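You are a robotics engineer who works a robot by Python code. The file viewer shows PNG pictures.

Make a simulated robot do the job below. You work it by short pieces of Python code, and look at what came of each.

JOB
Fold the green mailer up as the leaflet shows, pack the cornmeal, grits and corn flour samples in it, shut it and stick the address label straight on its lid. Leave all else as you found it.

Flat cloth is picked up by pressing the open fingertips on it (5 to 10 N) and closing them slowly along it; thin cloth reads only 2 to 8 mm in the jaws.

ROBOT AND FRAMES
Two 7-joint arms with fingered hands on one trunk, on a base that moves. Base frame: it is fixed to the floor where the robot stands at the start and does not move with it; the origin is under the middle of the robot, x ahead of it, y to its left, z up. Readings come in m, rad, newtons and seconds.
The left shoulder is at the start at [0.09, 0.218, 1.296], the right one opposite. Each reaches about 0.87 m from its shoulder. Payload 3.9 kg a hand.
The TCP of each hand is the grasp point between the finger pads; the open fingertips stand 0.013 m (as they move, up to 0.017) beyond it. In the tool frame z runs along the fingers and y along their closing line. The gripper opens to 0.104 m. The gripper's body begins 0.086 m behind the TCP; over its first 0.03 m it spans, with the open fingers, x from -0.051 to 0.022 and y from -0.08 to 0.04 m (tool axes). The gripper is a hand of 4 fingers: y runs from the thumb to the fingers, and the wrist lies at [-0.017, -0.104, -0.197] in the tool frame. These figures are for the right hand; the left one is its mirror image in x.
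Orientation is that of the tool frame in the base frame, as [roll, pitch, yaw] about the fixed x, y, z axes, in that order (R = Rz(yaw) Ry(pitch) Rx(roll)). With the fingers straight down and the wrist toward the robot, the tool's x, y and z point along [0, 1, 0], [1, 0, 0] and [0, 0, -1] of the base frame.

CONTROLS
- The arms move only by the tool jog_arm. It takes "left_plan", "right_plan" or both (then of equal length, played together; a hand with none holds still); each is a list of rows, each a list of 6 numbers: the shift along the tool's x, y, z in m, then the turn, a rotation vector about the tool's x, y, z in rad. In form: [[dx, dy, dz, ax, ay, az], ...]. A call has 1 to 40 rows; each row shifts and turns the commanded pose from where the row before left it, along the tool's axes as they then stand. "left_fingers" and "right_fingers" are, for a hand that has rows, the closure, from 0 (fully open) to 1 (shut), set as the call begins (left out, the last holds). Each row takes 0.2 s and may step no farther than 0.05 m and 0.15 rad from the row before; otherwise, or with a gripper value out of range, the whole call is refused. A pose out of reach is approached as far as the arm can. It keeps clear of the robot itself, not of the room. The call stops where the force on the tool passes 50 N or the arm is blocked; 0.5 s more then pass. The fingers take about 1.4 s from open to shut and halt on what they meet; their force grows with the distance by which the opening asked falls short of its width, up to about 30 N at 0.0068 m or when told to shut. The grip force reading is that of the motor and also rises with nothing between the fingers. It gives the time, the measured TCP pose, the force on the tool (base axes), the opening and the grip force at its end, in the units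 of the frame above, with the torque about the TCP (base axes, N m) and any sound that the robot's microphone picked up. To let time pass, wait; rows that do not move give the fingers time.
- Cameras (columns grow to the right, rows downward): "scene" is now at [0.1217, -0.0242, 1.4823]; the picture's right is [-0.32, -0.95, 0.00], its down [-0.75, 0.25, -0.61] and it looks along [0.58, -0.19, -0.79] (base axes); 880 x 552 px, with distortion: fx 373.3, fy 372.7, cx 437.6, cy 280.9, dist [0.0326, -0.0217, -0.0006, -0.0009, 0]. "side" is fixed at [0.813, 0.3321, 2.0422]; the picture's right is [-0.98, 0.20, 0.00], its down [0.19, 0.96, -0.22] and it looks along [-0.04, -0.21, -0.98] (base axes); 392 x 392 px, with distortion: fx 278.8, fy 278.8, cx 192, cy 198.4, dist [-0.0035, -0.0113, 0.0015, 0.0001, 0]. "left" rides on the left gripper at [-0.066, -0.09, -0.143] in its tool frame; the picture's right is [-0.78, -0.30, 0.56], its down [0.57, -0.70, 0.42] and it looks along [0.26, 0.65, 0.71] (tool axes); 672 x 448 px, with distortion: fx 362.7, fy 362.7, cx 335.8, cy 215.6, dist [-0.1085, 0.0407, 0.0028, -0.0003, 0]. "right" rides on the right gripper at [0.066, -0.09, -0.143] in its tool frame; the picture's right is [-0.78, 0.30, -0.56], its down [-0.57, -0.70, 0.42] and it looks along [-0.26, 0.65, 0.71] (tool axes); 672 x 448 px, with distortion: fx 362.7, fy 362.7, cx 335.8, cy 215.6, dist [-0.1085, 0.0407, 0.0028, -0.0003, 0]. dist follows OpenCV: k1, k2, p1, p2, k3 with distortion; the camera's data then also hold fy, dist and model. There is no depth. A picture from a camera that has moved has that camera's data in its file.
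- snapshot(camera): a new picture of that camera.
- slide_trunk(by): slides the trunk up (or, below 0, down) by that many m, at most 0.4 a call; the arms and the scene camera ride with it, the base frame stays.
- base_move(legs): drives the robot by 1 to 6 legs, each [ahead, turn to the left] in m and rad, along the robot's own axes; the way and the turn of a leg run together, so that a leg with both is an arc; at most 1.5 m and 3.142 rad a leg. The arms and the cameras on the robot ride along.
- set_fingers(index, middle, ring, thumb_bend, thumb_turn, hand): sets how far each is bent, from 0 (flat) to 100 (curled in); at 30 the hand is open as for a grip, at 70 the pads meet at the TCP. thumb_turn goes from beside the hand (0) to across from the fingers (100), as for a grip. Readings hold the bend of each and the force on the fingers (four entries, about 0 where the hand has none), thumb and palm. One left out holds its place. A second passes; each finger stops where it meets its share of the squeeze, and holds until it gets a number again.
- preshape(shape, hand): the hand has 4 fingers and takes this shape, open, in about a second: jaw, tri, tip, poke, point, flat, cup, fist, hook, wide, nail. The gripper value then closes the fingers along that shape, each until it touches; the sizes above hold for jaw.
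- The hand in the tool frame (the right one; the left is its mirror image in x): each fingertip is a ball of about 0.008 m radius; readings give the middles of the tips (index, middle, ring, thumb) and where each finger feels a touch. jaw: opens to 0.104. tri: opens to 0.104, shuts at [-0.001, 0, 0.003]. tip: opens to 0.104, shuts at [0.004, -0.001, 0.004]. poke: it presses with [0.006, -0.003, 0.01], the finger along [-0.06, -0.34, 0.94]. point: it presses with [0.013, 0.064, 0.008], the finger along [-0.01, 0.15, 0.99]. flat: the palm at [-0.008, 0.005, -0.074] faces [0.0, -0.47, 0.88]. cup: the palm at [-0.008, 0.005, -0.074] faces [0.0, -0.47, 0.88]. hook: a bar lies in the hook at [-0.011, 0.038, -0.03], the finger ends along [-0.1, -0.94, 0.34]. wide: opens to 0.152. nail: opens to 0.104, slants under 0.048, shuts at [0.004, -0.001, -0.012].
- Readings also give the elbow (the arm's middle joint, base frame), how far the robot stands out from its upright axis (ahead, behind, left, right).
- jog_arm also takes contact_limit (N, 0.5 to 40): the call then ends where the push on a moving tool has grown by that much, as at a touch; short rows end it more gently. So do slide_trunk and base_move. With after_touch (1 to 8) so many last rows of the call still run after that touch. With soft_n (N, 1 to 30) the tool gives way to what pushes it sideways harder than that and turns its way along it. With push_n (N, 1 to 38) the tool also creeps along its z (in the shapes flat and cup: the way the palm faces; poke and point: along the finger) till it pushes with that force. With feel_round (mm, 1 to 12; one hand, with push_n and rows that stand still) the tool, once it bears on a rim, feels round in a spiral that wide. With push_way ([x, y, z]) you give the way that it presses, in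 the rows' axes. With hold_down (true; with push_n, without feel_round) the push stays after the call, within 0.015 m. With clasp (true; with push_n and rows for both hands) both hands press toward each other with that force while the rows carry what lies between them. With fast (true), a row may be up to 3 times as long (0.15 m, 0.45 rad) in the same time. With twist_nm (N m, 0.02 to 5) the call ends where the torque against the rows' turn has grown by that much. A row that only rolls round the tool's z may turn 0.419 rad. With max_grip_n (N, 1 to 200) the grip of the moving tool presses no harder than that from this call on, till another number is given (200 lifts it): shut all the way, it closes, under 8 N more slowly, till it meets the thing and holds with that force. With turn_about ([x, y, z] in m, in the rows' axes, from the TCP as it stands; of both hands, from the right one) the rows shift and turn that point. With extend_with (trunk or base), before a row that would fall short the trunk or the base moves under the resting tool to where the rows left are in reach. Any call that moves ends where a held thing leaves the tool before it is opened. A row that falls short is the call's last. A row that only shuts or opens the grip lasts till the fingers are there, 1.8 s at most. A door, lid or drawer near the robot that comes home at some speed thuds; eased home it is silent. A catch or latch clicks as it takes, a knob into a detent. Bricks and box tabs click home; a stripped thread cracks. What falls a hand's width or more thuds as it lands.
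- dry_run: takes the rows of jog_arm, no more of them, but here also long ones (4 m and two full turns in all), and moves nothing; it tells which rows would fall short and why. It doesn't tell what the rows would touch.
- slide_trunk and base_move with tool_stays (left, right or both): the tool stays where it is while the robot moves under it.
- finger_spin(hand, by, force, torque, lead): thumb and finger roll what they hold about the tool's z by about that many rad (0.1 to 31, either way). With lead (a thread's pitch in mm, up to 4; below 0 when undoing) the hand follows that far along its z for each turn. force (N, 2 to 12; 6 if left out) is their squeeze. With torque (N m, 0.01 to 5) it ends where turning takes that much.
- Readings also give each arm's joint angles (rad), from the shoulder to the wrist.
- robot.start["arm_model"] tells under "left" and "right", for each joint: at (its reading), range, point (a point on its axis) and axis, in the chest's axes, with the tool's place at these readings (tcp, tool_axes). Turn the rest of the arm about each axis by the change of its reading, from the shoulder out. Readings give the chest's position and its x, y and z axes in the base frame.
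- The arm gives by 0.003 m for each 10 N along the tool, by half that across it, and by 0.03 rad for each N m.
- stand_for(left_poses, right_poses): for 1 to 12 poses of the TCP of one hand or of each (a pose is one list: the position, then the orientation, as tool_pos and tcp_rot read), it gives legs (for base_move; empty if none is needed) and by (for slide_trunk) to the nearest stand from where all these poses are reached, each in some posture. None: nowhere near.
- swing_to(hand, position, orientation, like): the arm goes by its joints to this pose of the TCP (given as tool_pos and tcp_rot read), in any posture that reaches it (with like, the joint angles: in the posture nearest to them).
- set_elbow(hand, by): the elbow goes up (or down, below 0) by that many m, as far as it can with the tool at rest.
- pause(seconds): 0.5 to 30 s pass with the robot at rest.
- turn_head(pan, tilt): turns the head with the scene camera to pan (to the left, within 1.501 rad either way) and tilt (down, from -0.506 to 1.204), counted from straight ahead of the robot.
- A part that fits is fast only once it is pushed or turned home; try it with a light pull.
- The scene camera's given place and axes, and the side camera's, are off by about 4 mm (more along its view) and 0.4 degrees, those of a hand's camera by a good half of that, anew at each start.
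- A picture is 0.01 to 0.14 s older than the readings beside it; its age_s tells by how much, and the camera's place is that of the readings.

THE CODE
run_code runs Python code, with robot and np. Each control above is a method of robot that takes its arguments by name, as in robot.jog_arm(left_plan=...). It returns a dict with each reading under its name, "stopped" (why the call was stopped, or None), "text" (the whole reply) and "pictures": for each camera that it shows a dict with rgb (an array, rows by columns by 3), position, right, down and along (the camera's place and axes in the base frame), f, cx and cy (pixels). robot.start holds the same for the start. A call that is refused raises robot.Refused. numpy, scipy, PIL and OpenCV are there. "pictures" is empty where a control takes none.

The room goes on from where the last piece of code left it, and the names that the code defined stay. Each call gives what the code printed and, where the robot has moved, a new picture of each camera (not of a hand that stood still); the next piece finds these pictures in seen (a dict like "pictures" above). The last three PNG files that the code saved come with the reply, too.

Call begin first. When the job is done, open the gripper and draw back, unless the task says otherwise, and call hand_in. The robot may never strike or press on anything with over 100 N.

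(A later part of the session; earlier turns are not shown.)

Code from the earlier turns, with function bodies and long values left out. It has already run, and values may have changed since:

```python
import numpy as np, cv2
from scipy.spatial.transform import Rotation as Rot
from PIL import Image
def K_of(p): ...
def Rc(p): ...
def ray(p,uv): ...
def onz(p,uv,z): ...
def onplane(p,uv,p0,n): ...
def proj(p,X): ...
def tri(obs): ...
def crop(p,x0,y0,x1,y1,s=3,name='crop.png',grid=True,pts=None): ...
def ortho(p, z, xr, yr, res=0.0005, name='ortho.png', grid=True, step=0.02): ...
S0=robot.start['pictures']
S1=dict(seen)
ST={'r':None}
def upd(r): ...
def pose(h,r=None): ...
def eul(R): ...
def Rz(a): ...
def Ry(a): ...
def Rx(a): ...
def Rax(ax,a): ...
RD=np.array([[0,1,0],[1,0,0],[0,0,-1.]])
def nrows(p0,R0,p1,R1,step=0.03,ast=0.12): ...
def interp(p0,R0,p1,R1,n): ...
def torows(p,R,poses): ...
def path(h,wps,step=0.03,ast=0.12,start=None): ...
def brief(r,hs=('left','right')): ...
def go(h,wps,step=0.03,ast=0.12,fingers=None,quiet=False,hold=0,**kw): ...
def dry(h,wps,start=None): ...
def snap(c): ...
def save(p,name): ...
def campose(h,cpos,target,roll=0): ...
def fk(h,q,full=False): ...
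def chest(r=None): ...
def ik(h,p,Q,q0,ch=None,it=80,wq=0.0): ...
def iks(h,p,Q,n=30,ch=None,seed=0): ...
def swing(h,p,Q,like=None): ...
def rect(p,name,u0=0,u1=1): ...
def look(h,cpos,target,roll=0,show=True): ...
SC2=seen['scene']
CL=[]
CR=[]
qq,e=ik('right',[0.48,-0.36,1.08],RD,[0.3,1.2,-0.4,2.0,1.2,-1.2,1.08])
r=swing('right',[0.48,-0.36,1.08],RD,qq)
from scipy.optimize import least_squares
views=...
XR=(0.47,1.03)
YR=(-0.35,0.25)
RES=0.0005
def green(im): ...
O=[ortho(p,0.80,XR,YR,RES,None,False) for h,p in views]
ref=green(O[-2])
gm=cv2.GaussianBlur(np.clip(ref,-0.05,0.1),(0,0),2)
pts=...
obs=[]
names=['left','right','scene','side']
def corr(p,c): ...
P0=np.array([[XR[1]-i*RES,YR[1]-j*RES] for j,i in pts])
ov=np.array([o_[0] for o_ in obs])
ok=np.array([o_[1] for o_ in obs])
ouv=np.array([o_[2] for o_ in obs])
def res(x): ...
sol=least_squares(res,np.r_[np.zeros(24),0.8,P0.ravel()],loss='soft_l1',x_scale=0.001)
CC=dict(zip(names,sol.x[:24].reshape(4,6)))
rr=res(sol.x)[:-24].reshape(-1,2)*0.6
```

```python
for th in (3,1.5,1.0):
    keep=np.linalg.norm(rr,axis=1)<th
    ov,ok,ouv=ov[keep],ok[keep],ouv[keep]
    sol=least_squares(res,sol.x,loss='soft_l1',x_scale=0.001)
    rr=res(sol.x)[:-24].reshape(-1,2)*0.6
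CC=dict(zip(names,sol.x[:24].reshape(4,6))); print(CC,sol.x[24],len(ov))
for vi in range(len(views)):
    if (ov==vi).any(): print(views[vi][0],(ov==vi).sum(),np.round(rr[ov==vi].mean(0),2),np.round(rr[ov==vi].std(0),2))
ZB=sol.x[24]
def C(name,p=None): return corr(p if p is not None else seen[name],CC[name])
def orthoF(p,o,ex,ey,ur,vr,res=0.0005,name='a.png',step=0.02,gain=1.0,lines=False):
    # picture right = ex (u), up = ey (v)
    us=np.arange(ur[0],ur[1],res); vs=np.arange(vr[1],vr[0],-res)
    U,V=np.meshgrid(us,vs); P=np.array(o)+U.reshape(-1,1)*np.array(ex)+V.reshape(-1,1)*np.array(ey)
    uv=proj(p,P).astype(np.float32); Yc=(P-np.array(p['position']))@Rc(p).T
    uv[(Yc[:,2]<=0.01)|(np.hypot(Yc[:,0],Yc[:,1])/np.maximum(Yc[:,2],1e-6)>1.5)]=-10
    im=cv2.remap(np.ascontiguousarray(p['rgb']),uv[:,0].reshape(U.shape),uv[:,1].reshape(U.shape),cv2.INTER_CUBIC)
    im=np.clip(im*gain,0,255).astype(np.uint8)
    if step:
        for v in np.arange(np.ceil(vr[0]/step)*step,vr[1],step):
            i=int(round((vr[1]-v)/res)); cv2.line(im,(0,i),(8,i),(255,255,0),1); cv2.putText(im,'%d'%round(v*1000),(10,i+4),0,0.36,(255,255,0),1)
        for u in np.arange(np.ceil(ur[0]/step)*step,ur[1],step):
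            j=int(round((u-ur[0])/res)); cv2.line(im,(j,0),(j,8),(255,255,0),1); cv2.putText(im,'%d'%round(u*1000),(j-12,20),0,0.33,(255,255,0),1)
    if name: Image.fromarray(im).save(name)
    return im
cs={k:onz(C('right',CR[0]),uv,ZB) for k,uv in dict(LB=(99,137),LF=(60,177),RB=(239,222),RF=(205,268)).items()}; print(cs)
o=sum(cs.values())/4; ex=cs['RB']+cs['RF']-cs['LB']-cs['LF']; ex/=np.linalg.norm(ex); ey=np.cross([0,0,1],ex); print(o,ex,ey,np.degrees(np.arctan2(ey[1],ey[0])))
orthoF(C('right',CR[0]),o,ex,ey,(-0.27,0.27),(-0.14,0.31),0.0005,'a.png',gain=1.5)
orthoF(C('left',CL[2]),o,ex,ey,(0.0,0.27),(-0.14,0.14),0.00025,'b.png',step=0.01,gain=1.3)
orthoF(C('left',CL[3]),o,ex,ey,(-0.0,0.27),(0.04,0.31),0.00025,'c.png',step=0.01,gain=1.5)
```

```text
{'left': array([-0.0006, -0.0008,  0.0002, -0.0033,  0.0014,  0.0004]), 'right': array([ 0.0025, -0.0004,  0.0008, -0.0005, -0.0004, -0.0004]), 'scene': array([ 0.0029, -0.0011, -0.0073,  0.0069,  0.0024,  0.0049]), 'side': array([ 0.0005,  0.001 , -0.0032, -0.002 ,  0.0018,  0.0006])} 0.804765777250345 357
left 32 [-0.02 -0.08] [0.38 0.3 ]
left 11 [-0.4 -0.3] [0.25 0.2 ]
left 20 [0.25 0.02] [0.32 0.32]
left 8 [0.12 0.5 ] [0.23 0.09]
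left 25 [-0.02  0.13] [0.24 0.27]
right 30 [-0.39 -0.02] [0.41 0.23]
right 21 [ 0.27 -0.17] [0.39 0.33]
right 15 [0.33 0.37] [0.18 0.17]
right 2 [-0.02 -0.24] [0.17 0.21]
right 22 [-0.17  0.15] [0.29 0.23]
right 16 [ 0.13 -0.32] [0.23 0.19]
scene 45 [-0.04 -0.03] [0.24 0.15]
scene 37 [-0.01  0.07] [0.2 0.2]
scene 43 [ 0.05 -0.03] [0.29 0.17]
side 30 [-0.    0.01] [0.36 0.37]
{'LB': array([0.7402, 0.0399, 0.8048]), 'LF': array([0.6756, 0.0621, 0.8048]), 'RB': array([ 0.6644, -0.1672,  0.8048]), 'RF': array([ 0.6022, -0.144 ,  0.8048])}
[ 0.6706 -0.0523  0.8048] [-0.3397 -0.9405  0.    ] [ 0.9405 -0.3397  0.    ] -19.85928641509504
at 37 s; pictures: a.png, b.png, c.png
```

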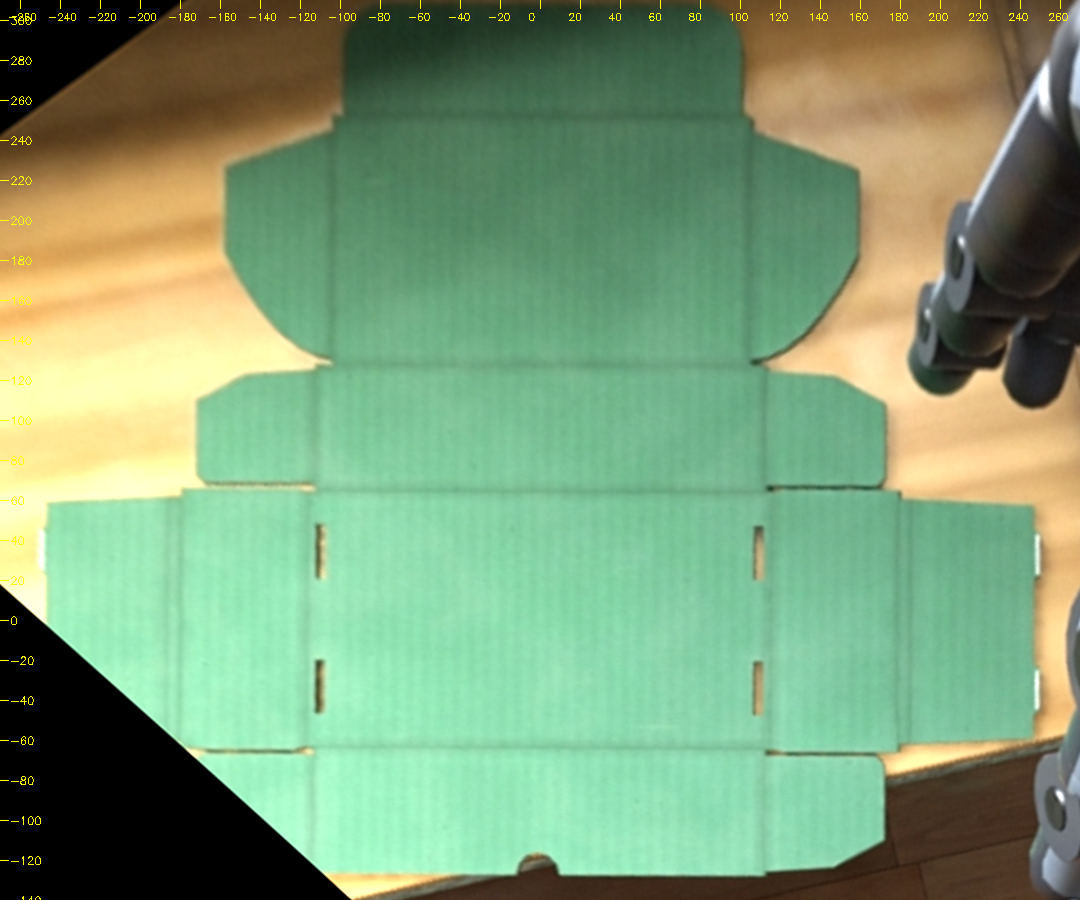

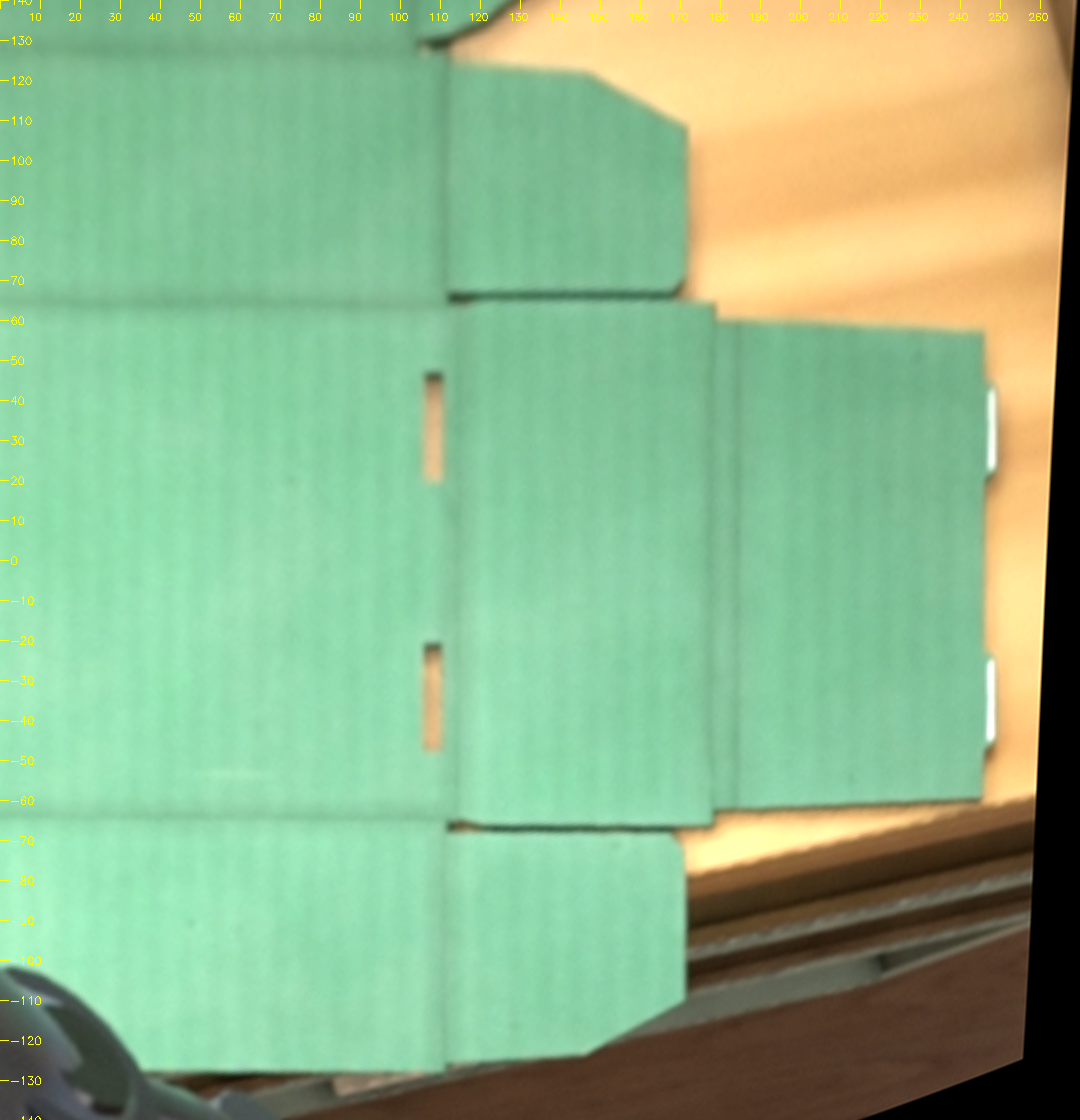

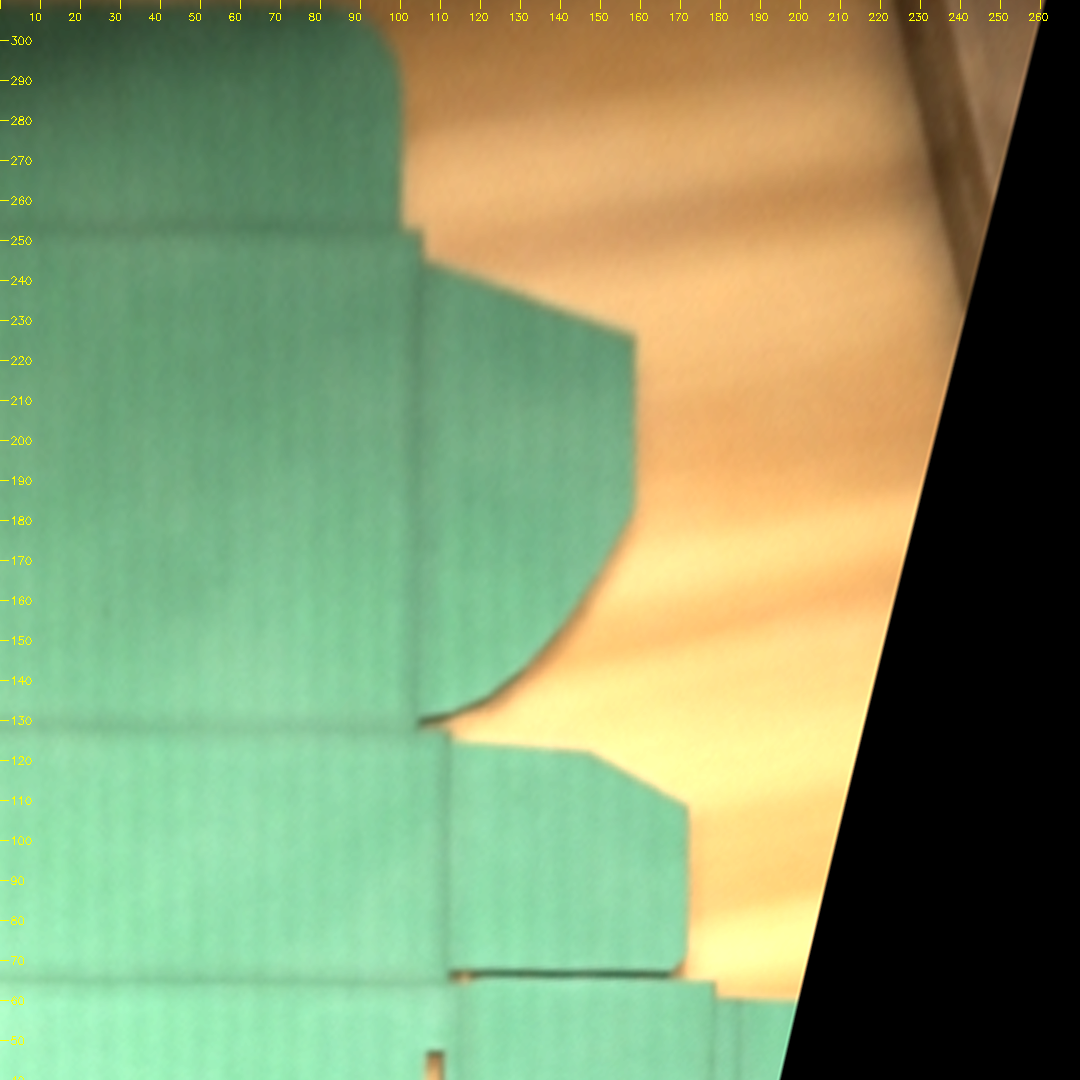

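```python
BO=o.copy(); BYAW=-19.86
FT={}
for b in (0,15,30,45,60,70,85,100):
    r=upd(robot.set_fingers(index=b,middle=b,ring=b,thumb_bend=0,thumb_turn=0,hand='right')); print(b,r['right_bend'],r['right_fingertips']); FT[b]=r['right_fingertips']
r=upd(robot.set_fingers(index=0,middle=0,ring=0,hand='right'))
for tt in (0,50,100):
  for b in (0,30,70,100):
    r=upd(robot.set_fingers(thumb_bend=b,thumb_turn=tt,hand='right')); print(b,tt,r['right_bend'],r['right_fingertips'][3])
for s in ('point','poke','flat','cup','hook','fist','wide','tri','tip','nail'):
    r=upd(robot.preshape(shape=s,hand='right')); print(s,r['right_bend'],r['right_fingertips'],r['right_finger_gap'])
for f in (0.4,0.55,0.7,0.85,1.0):
    r=upd(robot.jog_arm(right_plan=[[0]*6],right_fingers=f)); print('nail',f,r['right_bend'],r['right_fingertips'],r['right_finger_gap'])
```

```text
0 [19.0, 6.0, 0.0, 3.0, 58.0] [[0.0142, 0.0736, -0.0037], [-0.0108, 0.0993, -0.0147], [-0.039, 0.0978, -0.024], [0.0572, -0.076, -0.0205]]
15 [14.0, 15.0, 15.0, 8.0, 12.0] [[0.0144, 0.0788, -0.0082], [-0.011, 0.0844, -0.0025], [-0.0368, 0.08, -0.0082], [0.1047, -0.0529, -0.0718]]
30 [30.0, 30.0, 30.0, 3.0, 0.0] [[0.0126, 0.0591, 0.0035], [-0.0118, 0.0604, 0.0039], [-0.0348, 0.0596, -0.0005], [0.1069, -0.0451, -0.0878]]
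45 [32.0, 45.0, 45.0, 5.0, 0.0] [[0.0121, 0.0557, 0.0035], [-0.0109, 0.0396, 0.0041], [-0.0337, 0.0391, -0.0002], [0.1074, -0.044, -0.0876]]
60 [52.0, 60.0, 60.0, 5.0, 0.0] [[0.0089, 0.0285, 0.0058], [-0.0108, 0.0209, 0.004], [-0.0309, 0.0215, -0.0008], [0.1074, -0.044, -0.0876]]
70 [69.0, 70.0, 70.0, 5.0, 0.0] [[0.0069, 0.0085, 0.0038], [-0.0113, 0.0083, 0.0037], [-0.03, 0.0077, 0.0003], [0.1072, -0.0446, -0.0879]]
85 [77.0, 81.0, 81.0, 5.0, 0.0] [[0.0063, -0.0066, -0.0068], [-0.0117, -0.0118, -0.0174], [-0.0291, -0.0141, -0.0204], [0.1072, -0.0446, -0.0879]]
100 [85.0, 93.0, 94.0, 5.0, 0.0] [[0.006, -0.0171, -0.0257], [-0.0111, -0.0161, -0.0433], [-0.0294, -0.0205, -0.0494], [0.1072, -0.0446, -0.0879]]
0 0 [5.0, 20.0, 28.0, 4.0, 0.0] [0.1072, -0.0446, -0.0879]
30 0 [0.0, 2.0, 6.0, 36.0, 0.0] [0.1084, -0.0281, -0.0792]
70 0 [0.0, 0.0, 0.0, 73.0, 0.0] [0.0922, 0.0138, -0.0602]
100 0 [0.0, 0.0, 0.0, 98.0, 0.0] [0.0423, 0.0436, -0.0539]
0 50 [0.0, 0.0, 0.0, 26.0, 38.0] [0.084, -0.0574, -0.0332]
30 50 [0.0, 0.0, 0.0, 31.0, 48.0] [0.0723, -0.0556, -0.0213]
70 50 [0.0, 0.0, 0.0, 8.0, 51.0] [0.0641, -0.0178, -0.0098]
100 50 [0.0, 0.0, 0.0, 95.0, 51.0] [0.0356, 0.0322, -0.0325]
0 100 [0.0, 0.0, 0.0, 9.0, 91.0] [0.009, -0.0747, -0.0047]
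30 100 [0.0, 0.0, 0.0, 31.0, 97.0] [-0.0001, -0.0598, 0.0019]
70 100 [0.0, 0.0, 0.0, 32.0, 100.0] [-0.0013, -0.0198, 0.0069]
100 100 [0.0, 0.0, 0.0, 32.0, 100.0] [0.0033, 0.0078, -0.0005]
point [26.0, 96.0, 98.0, 92.0, 84.0] [[0.0134, 0.0669, -0.0025], [-0.011, -0.0075, -0.0499], [-0.0302, -0.0102, -0.0582], [0.0205, 0.0329, -0.0255]] 0.0001
poke [68.0, 90.0, 91.0, 100.0, 91.0] [[0.0068, 0.0063, 0.0057], [-0.0112, -0.003, -0.0403], [-0.0296, -0.0075, -0.0479], [0.0137, 0.0002, -0.0362]] 0.0001
flat [3.0, 1.0, 8.0, 76.0, 6.0] [[0.0159, 0.0918, -0.0202], [-0.0109, 0.1026, -0.0157], [-0.0387, 0.0884, -0.0143], [0.0433, 0.0534, -0.0447]] 0.0961
cup [0.0, 0.0, 0.0, 72.0, 22.0] [[0.0168, 0.0973, -0.026], [-0.0111, 0.1072, -0.0202], [-0.0396, 0.1004, -0.0273], [0.0523, 0.0435, -0.0371]] 0.06
hook [56.0, 48.0, 55.0, 76.0, 13.0] [[0.0103, 0.0358, -0.015], [-0.011, 0.0417, -0.0071], [-0.033, 0.0337, -0.0144], [0.0506, 0.0482, -0.0417]] 0.0401
fist [98.0, 96.0, 96.0, 94.0, 80.0] [[0.0082, -0.0056, -0.0532], [-0.0107, -0.0075, -0.0502], [-0.0306, -0.0099, -0.057], [0.0235, 0.0198, -0.0183]] 0.0
wide [16.0, 21.0, 19.0, 0.0, 95.0] [[0.0158, 0.08, -0.0133], [-0.0107, 0.076, -0.0088], [-0.0373, 0.076, -0.0116], [0.0022, -0.0806, -0.0101]] 0.1425
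tri [29.0, 29.0, 92.0, 34.0, 97.0] [[0.012, 0.0599, 0.002], [-0.0115, 0.0614, 0.0029], [-0.0297, -0.0069, -0.0491], [-0.0004, -0.0613, 0.0017]] 0.1001
tip [32.0, 92.0, 95.0, 13.0, 98.0] [[0.012, 0.0581, 0.0027], [-0.0108, -0.003, -0.0452], [-0.0298, -0.007, -0.0534], [0.0005, -0.0604, 0.0007]] 0.0942
nail [32.0, 93.0, 95.0, 15.0, 98.0] [[0.012, 0.0581, 0.0027], [-0.0108, -0.0029, -0.0465], [-0.0298, -0.007, -0.0534], [0.0005, -0.0604, 0.0007]] 0.0942
nail 0.4 [55.0, 93.0, 95.0, 47.0, 100.0] [[0.0097, 0.0316, -0.0033], [-0.0111, -0.0028, -0.0476], [-0.0302, -0.006, -0.0537], [0.0005, -0.035, 0.0]] 0.0648
nail 0.55 [62.0, 93.0, 95.0, 40.0, 100.0] [[0.01, 0.0301, -0.0122], [-0.0107, -0.0036, -0.0464], [-0.03, -0.0074, -0.0537], [0.001, -0.032, -0.0113]] 0.0457
nail 0.7 [70.0, 93.0, 95.0, 50.0, 100.0] [[0.0079, 0.0218, -0.0117], [-0.011, -0.0029, -0.0451], [-0.03, -0.0074, -0.0537], [0.0, -0.0253, -0.0128]] 0.0315
nail 0.85 [73.0, 93.0, 95.0, 50.0, 100.0] [[0.0084, 0.014, -0.012], [-0.0107, -0.0031, -0.0455], [-0.03, -0.0074, -0.0537], [0.0016, -0.0173, -0.0129]] 0.0151
nail 1.0 [77.0, 94.0, 96.0, 56.0, 100.0] [[0.0071, 0.0014, -0.0128], [-0.0107, -0.0031, -0.0471], [-0.0293, -0.0076, -0.0564], [-0.001, -0.0065, -0.0135]] 0.0
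at 81 s; pictures: scene, right, side
```

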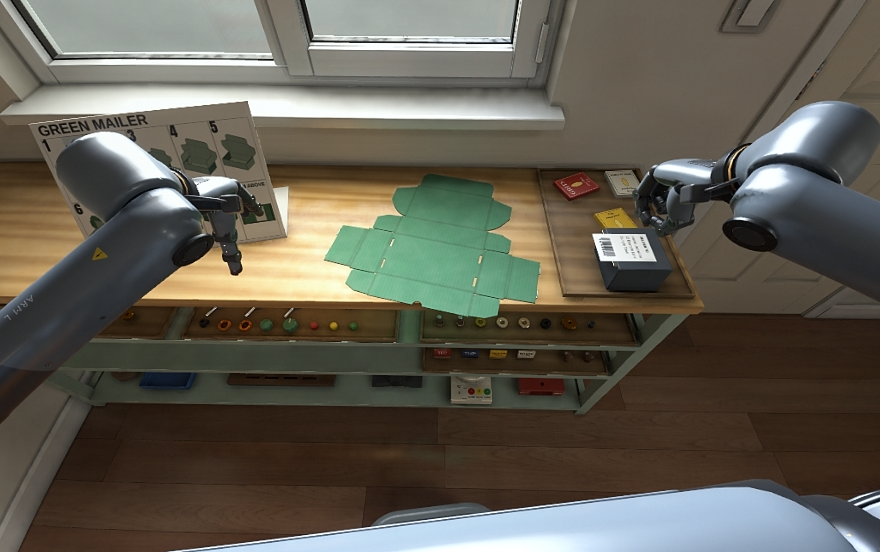

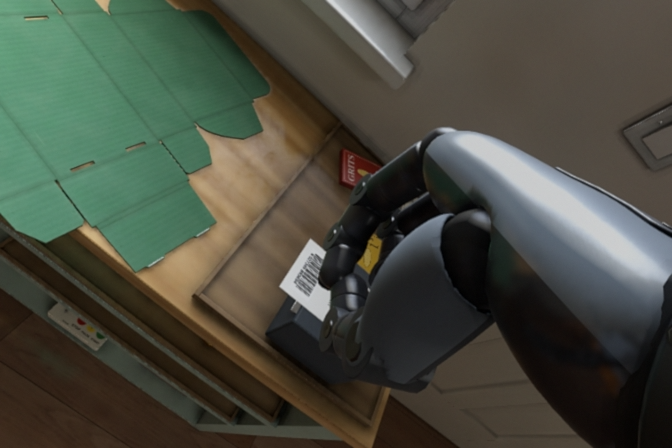

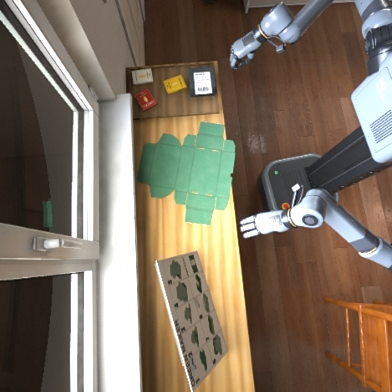

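```python
def Rxz(x,z):
    z=np.array(z,float); z/=np.linalg.norm(z); x=np.array(x,float); x=x-z*(x@z); x/=np.linalg.norm(x); return np.stack([x,np.cross(z,x),z],1)
def Ryz(y,z):
    z=np.array(z,float); z/=np.linalg.norm(z); y=np.array(y,float); y=y-z*(y@z); y/=np.linalg.norm(y); return np.stack([np.cross(y,z),y,z],1)
def safe(h,wps,**kw):
    d=dry(h,[(w[0],w[1]) for w in wps])['text'].split('\n')[0]
    if 'every row' not in d: print('DRY FAIL',d); return None
    return go(h,wps,**kw)
r=upd(robot.preshape(shape='jaw',hand='right'))
Q=Rxz([-0.65,0.05,0.75],[0.15,1,0.06]); q=np.array([0.36,0.04,1.22])
print(Q)
r=safe('right',[([0.45,-0.2,1.15],Q),(q,Q)],hold=2)
```

```text
[[-0.6537  0.7421  0.1481]
 [ 0.0528 -0.1505  0.9872]
 [ 0.7549  0.6532  0.0592]]
DRY FAIL right hand would fall short: row 2 (row 2: joint 4, 5 at its end (1 is at the shoulder); short by 0.057 m and 0.0 rad; another posture of the arm reaches the last pose; with extend_with the robot looks for a place from which the rows are in reach)
at 84 s; pictures: scene, right, side
```

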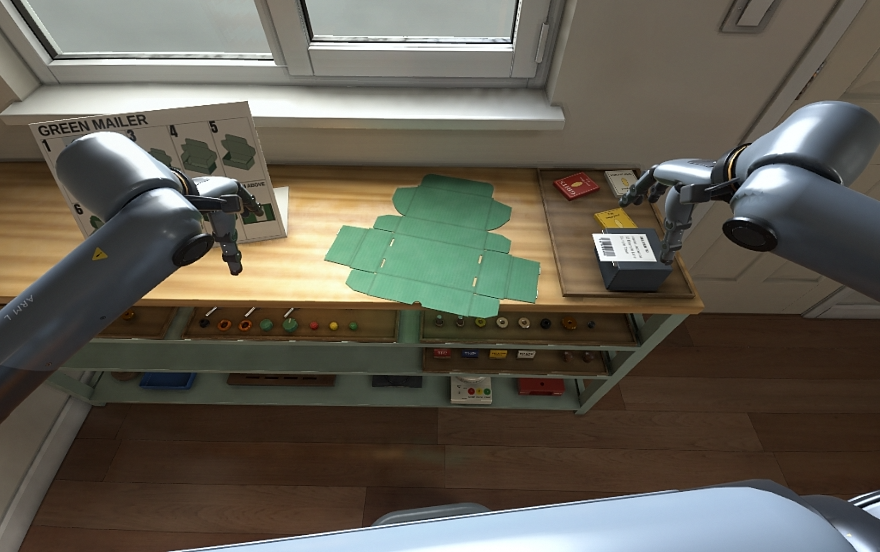

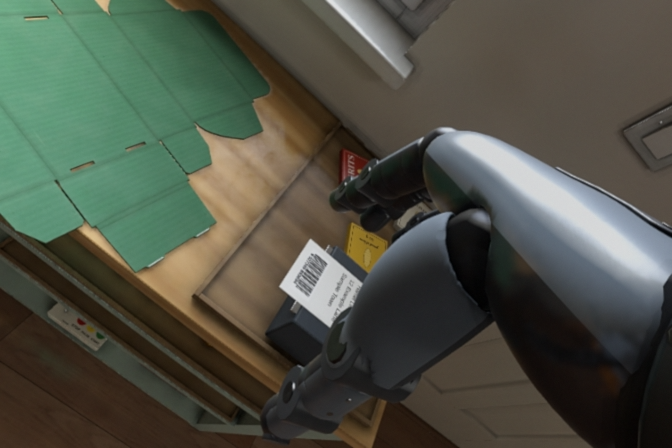

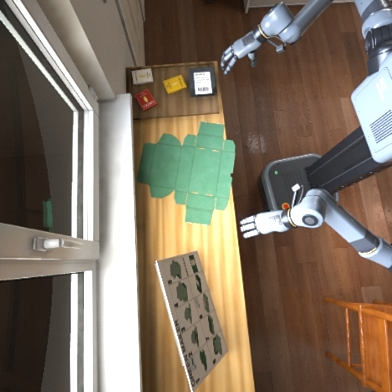

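```python
done=False
for q,Q in [(np.array([0.44,0.0,1.22]),Rxz([-0.75,-0.1,0.65],[0.0,1,0.1])),(np.array([0.44,-0.05,1.22]),Rxz([-0.75,0.2,0.65],[0.3,1,0.1])),(np.array([0.48,-0.05,1.2]),Rxz([-0.75,0.2,0.65],[0.3,1,0.1]))]:
    r=safe('right',[(q,Q)],hold=2)
    if r: done=True; break
if done:
    HP={}
    for s in ('jaw','point','poke','tip'):
        r=upd(robot.preshape(shape=s,hand='right')); r=upd(robot.pause(seconds=1)); HP[s]=(C('scene',snap('scene')),pose('right'),r['right_fingertips'])
    ims=[]
    for s,(p,(a,A),ft) in HP.items():
        print(s,ft)
        ims.append(orthoF(p,a+A[:,0]*0.01,A[:,1],-A[:,2],(-0.16,0.12),(-0.04,0.24),0.0005,None,gain=1.6))
    Image.fromarray(np.vstack([np.hstack(ims[:2]),np.hstack(ims[2:])])).save('a.png')
```

```text
t 87.8 stopped: None
 right pos [0.4422, -0.0004, 1.2194] rot [1.443, -0.717, -3.056] F [-0.2, 0.0, 0.2] T [0.0, 0.03, 0.01] gap 0.096 ff [0.0, 0.0, 0.0, 0.1, 0.0, 0.0]
  | left_mean force: [-0.27, 0.14, 0.14]
  | right_mean force: [-0.4, 0.5, -0.01]
  | right joints allow a turn about the tool's z of: [0.698, -3.142]
jaw [[0.0126, 0.056, 0.0045], [-0.0108, 0.0603, 0.0041], [-0.0346, 0.0597, -0.0005], [-0.0005, -0.0601, 0.0008]]
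point [[0.0127, 0.0631, -0.0008], [-0.0106, -0.0073, -0.0556], [-0.0304, -0.0097, -0.0627], [0.0186, 0.0299, -0.0279]]
poke [[0.0071, 0.0006, 0.003], [-0.0109, -0.0045, -0.0456], [-0.0297, -0.0081, -0.054], [0.0068, -0.0037, -0.0398]]
tip [[0.0119, 0.055, 0.0032], [-0.0109, -0.0045, -0.0456], [-0.0297, -0.0081, -0.054], [0.0003, -0.06, 0.0014]]
at 97 s; pictures: scene, right, side, a.png
```

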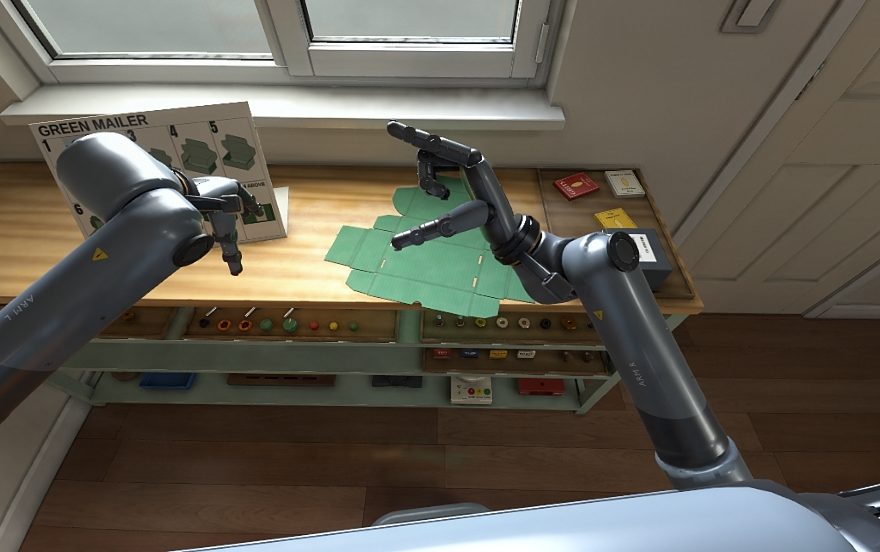

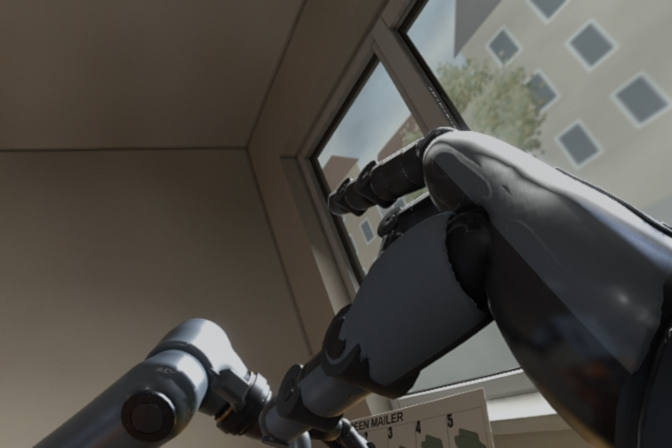

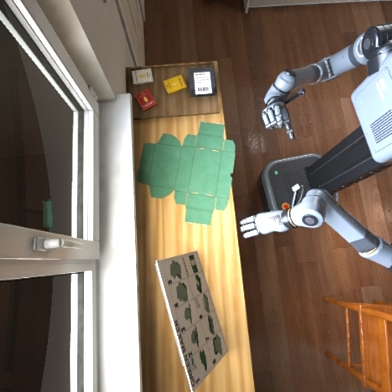

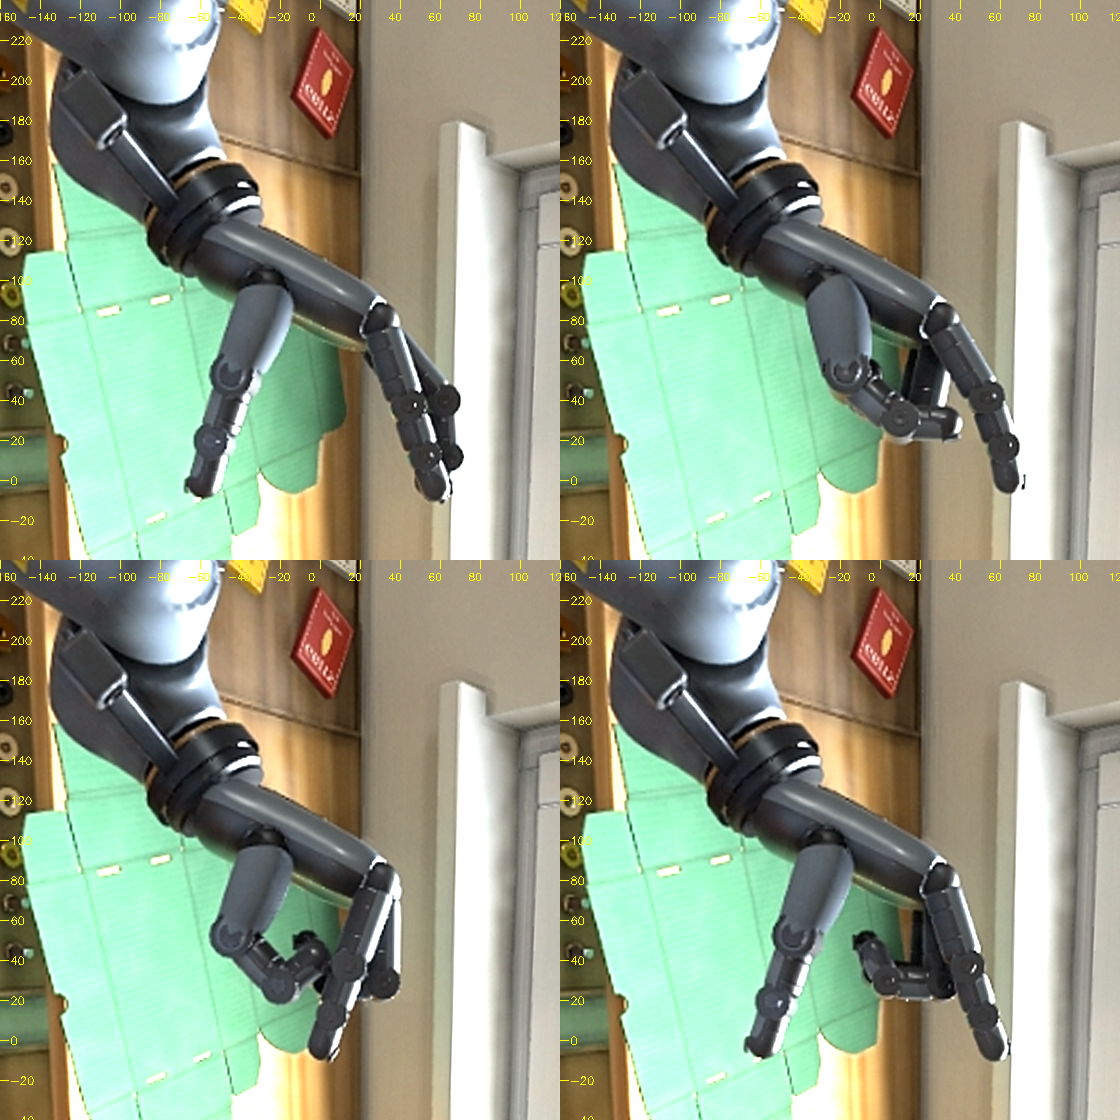

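```python
sd=C('side'); sc=C('scene',SC2)
for z in (0.1,0.25): print('base front',z,onz(sd,(263,188),z),onz(sc,(430,506),z))
print('base',tri([(sd,(262,186)),(sc,(430,505))]))
E1=onz(sc,(20,303),0.803); E2=onz(sc,(420,306),0.803); E3=onz(sc,(700,309),0.803); print(E1,E2,E3)
print('back',onz(sc,(300,164),0.803),onz(sc,(520,168),0.803))
print('sill',tri([(sd,(132,94)),(sc,(565,121))]))
print('leg',onz(sc,(582,414),0.0), onz(sc,(92,406),0.0))
crop(sc,300,150,720,420,2.5,'a.png')
crop(sd,100,40,350,260,4,'b.png')
r=upd(robot.preshape(shape='point',hand='right'))
r=safe('right',[([0.42,-0.28,1.10],RD)])
print(r['stands out'])
```

```text
base front 0.1 [ 0.2067 -0.0601  0.1   ] [0.2435 0.0024 0.1   ]
base front 0.25 [ 0.2535 -0.0298  0.25  ] [0.2301 0.0011 0.25  ]
base (array([ 0.2448, -0.0216,  0.2508]), [array([2.6, 2.9]), array([ 7.5, -6. ])])
[0.6467 0.8378 0.803 ] [ 0.5499 -0.0158  0.803 ] [ 0.4809 -0.6071  0.803 ]
back [1.0713 0.2928 0.803 ] [ 0.9882 -0.3384  0.803 ]
sill (array([ 0.924 , -0.3986,  0.9799]), [array([-0.1, -0.5]), array([-0.9,  0.5])])
leg [ 0.4969 -0.6122  0.    ] [ 0.7288  1.288  -0.    ]
DRY FAIL right hand would fall short: row 1 (row 1: joint 1, 4, 5 at its end (1 is at the shoulder); short by 0.157 m and 0.942 rad; another posture of the arm reaches the last pose; with extend_with the robot looks for a place from which the rows are in reach)
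Traceback (most recent call last):
  File "code20", line 13, in <module>
    print(r['stands out'])
          ~^^^^^^^^^^^^^^
TypeError: 'NoneType' object is not subscriptable
at 99 s; pictures: scene, right, side, a.png, b.png
```

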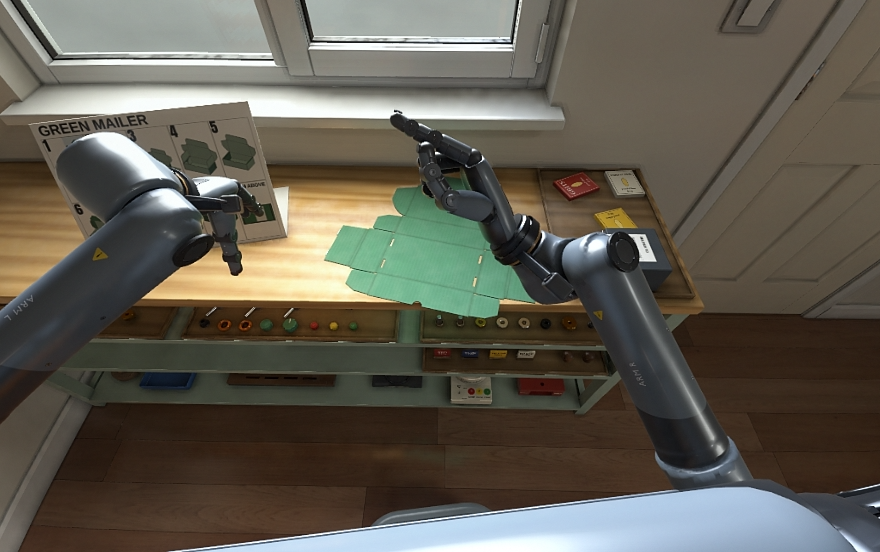

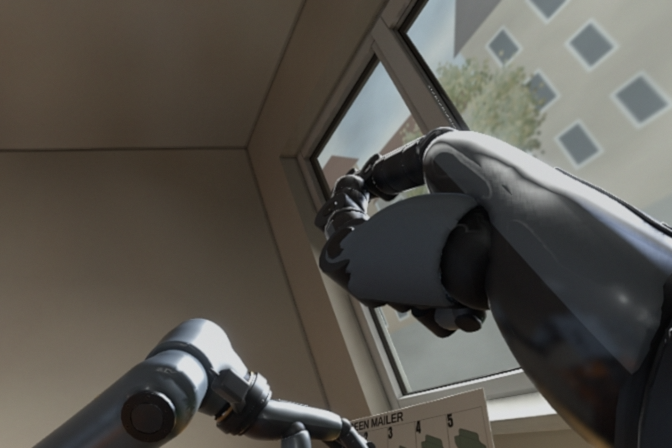

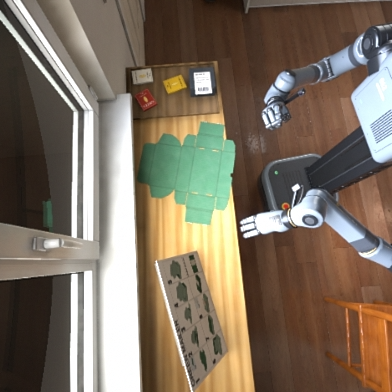

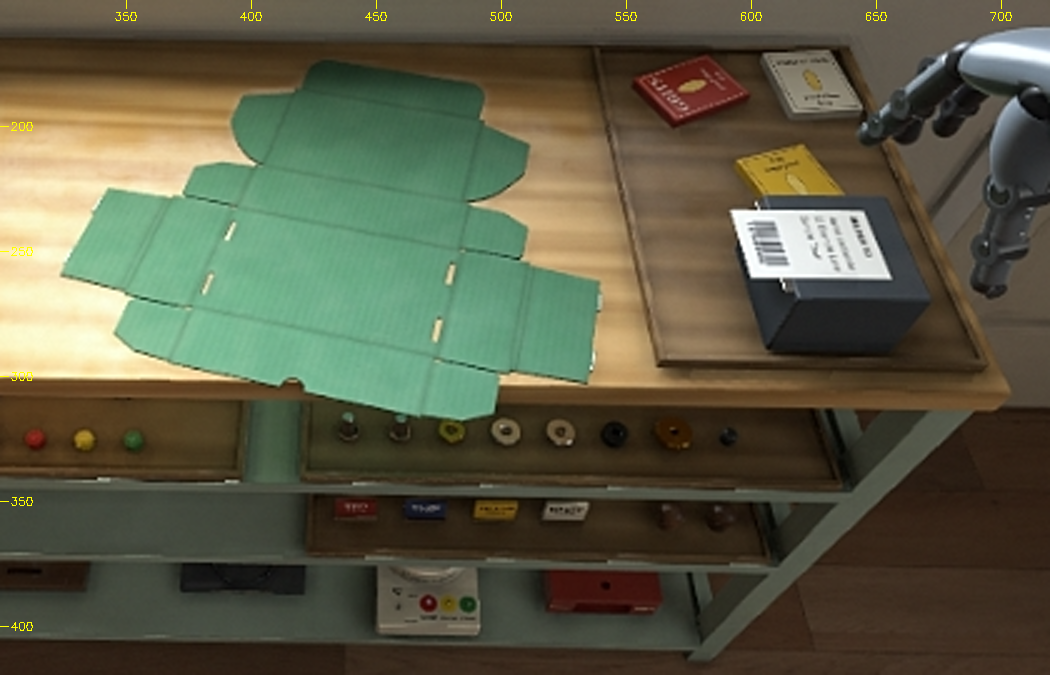

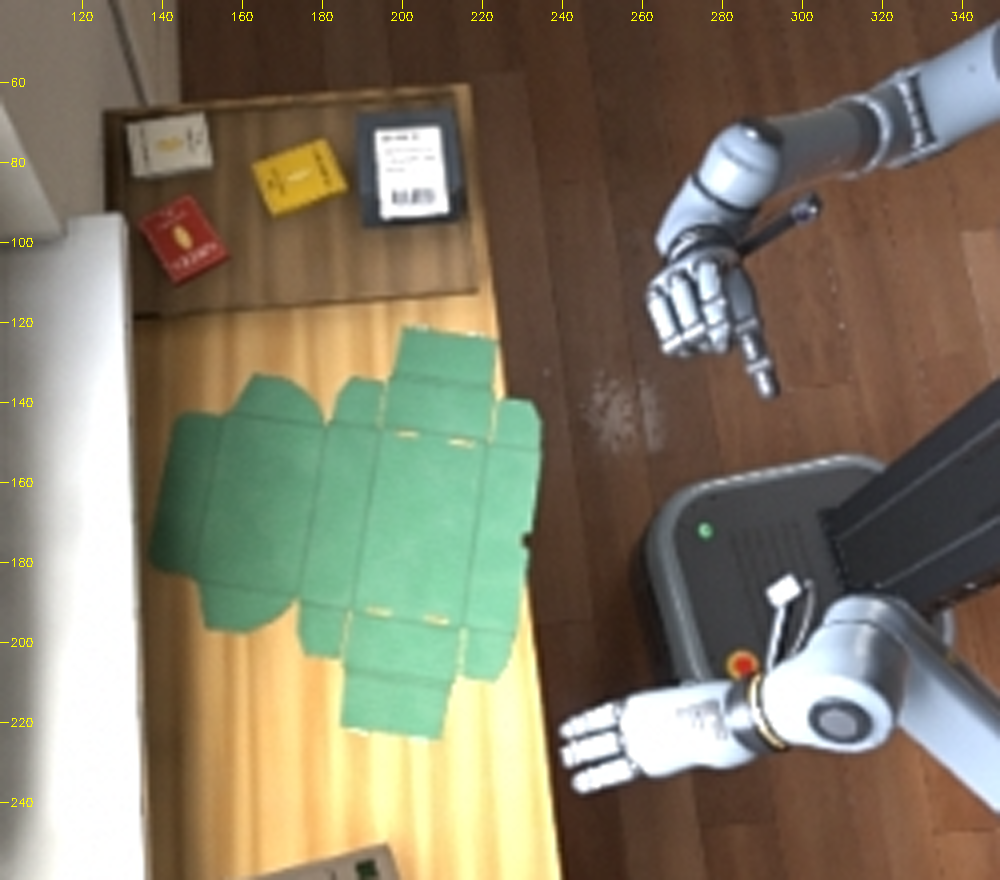

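```python
print(ST['r']['right_joint angles'])
qq,e=ik('right',[0.50,-0.28,1.10],RD,[0.3,1.2,-0.4,2.0,1.0,-1.2,0.9]); print(qq,e)
r=swing('right',[0.50,-0.28,1.10],RD,qq)
r=go('left',[([0.50,0.18,1.10],RD)])
r=upd(robot.base_move(legs=[[0.14,-0.114]])); brief(r); print(r['robot x, y, heading'],r['stands out'],r['chest position'],r['left_joint angles'],r['right_joint angles'])
r=upd(robot.turn_head(pan=0.0,tilt=1.0))
```

```text
[-0.056, 0.396, -0.18, 2.299, 2.199, -0.539, -0.524]
[ 0.1422  1.4393 -0.1573  2.4083  0.9539 -1.2547  0.9576] 5.811679196729366e-05
t 101.5 stopped: None
 right pos [0.5019, -0.2797, 1.1001] rot [3.141, 0.001, 1.568] F [-0.6, 0.2, -0.6] T [0.03, -0.01, 0.0] gap 0.0 ff [0.0, 0.0, 0.0, 0.0, 0.1, 0.0]
[0.133, 1.407, -0.152, 2.405, 0.93, -1.272, 0.946] [0.1187, -0.5066, 1.2353]
t 102.9 stopped: None
 left pos [0.4981, 0.1793, 1.1016] rot [-3.141, 0.005, 1.567] F [0.0, 0.3, 0.0] T [0.0, -0.01, 0.04] gap 0.1039 ff [0.1, 0.1, 0.0, 0.0, 0.0, 0.0]
  | left joints allow a turn about the tool's z of: [4.189, -1.571]
t 104.7 stopped: None
 left pos [0.6567, 0.1125, 1.1009] rot [-3.136, 0.003, 1.452] F [0.8, -0.4, 0.7] T [-0.02, 0.01, 0.03] gap 0.1039 ff [0.0, 0.0, 0.0, 0.0, 0.0, 0.0]
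 right pos [0.604, -0.3441, 1.0993] rot [-3.14, -0.001, 1.454] F [0.3, -0.2, -0.1] T [-0.01, 0.02, -0.02] gap 0.0 ff [0.0, 0.0, 0.0, 0.0, 0.0, 0.0]
[0.1414, -0.0077, -0.118] [0.579, 0.239, 0.524, 0.58] [0.1407, -0.0076, 1.2813] [0.443, 1.005, -0.454, 2.428, 0.675, -1.641, 1.031] [0.131, 1.405, -0.15, 2.407, 0.932, -1.272, 0.944]
at 106 s; pictures: scene, right, left, side
```

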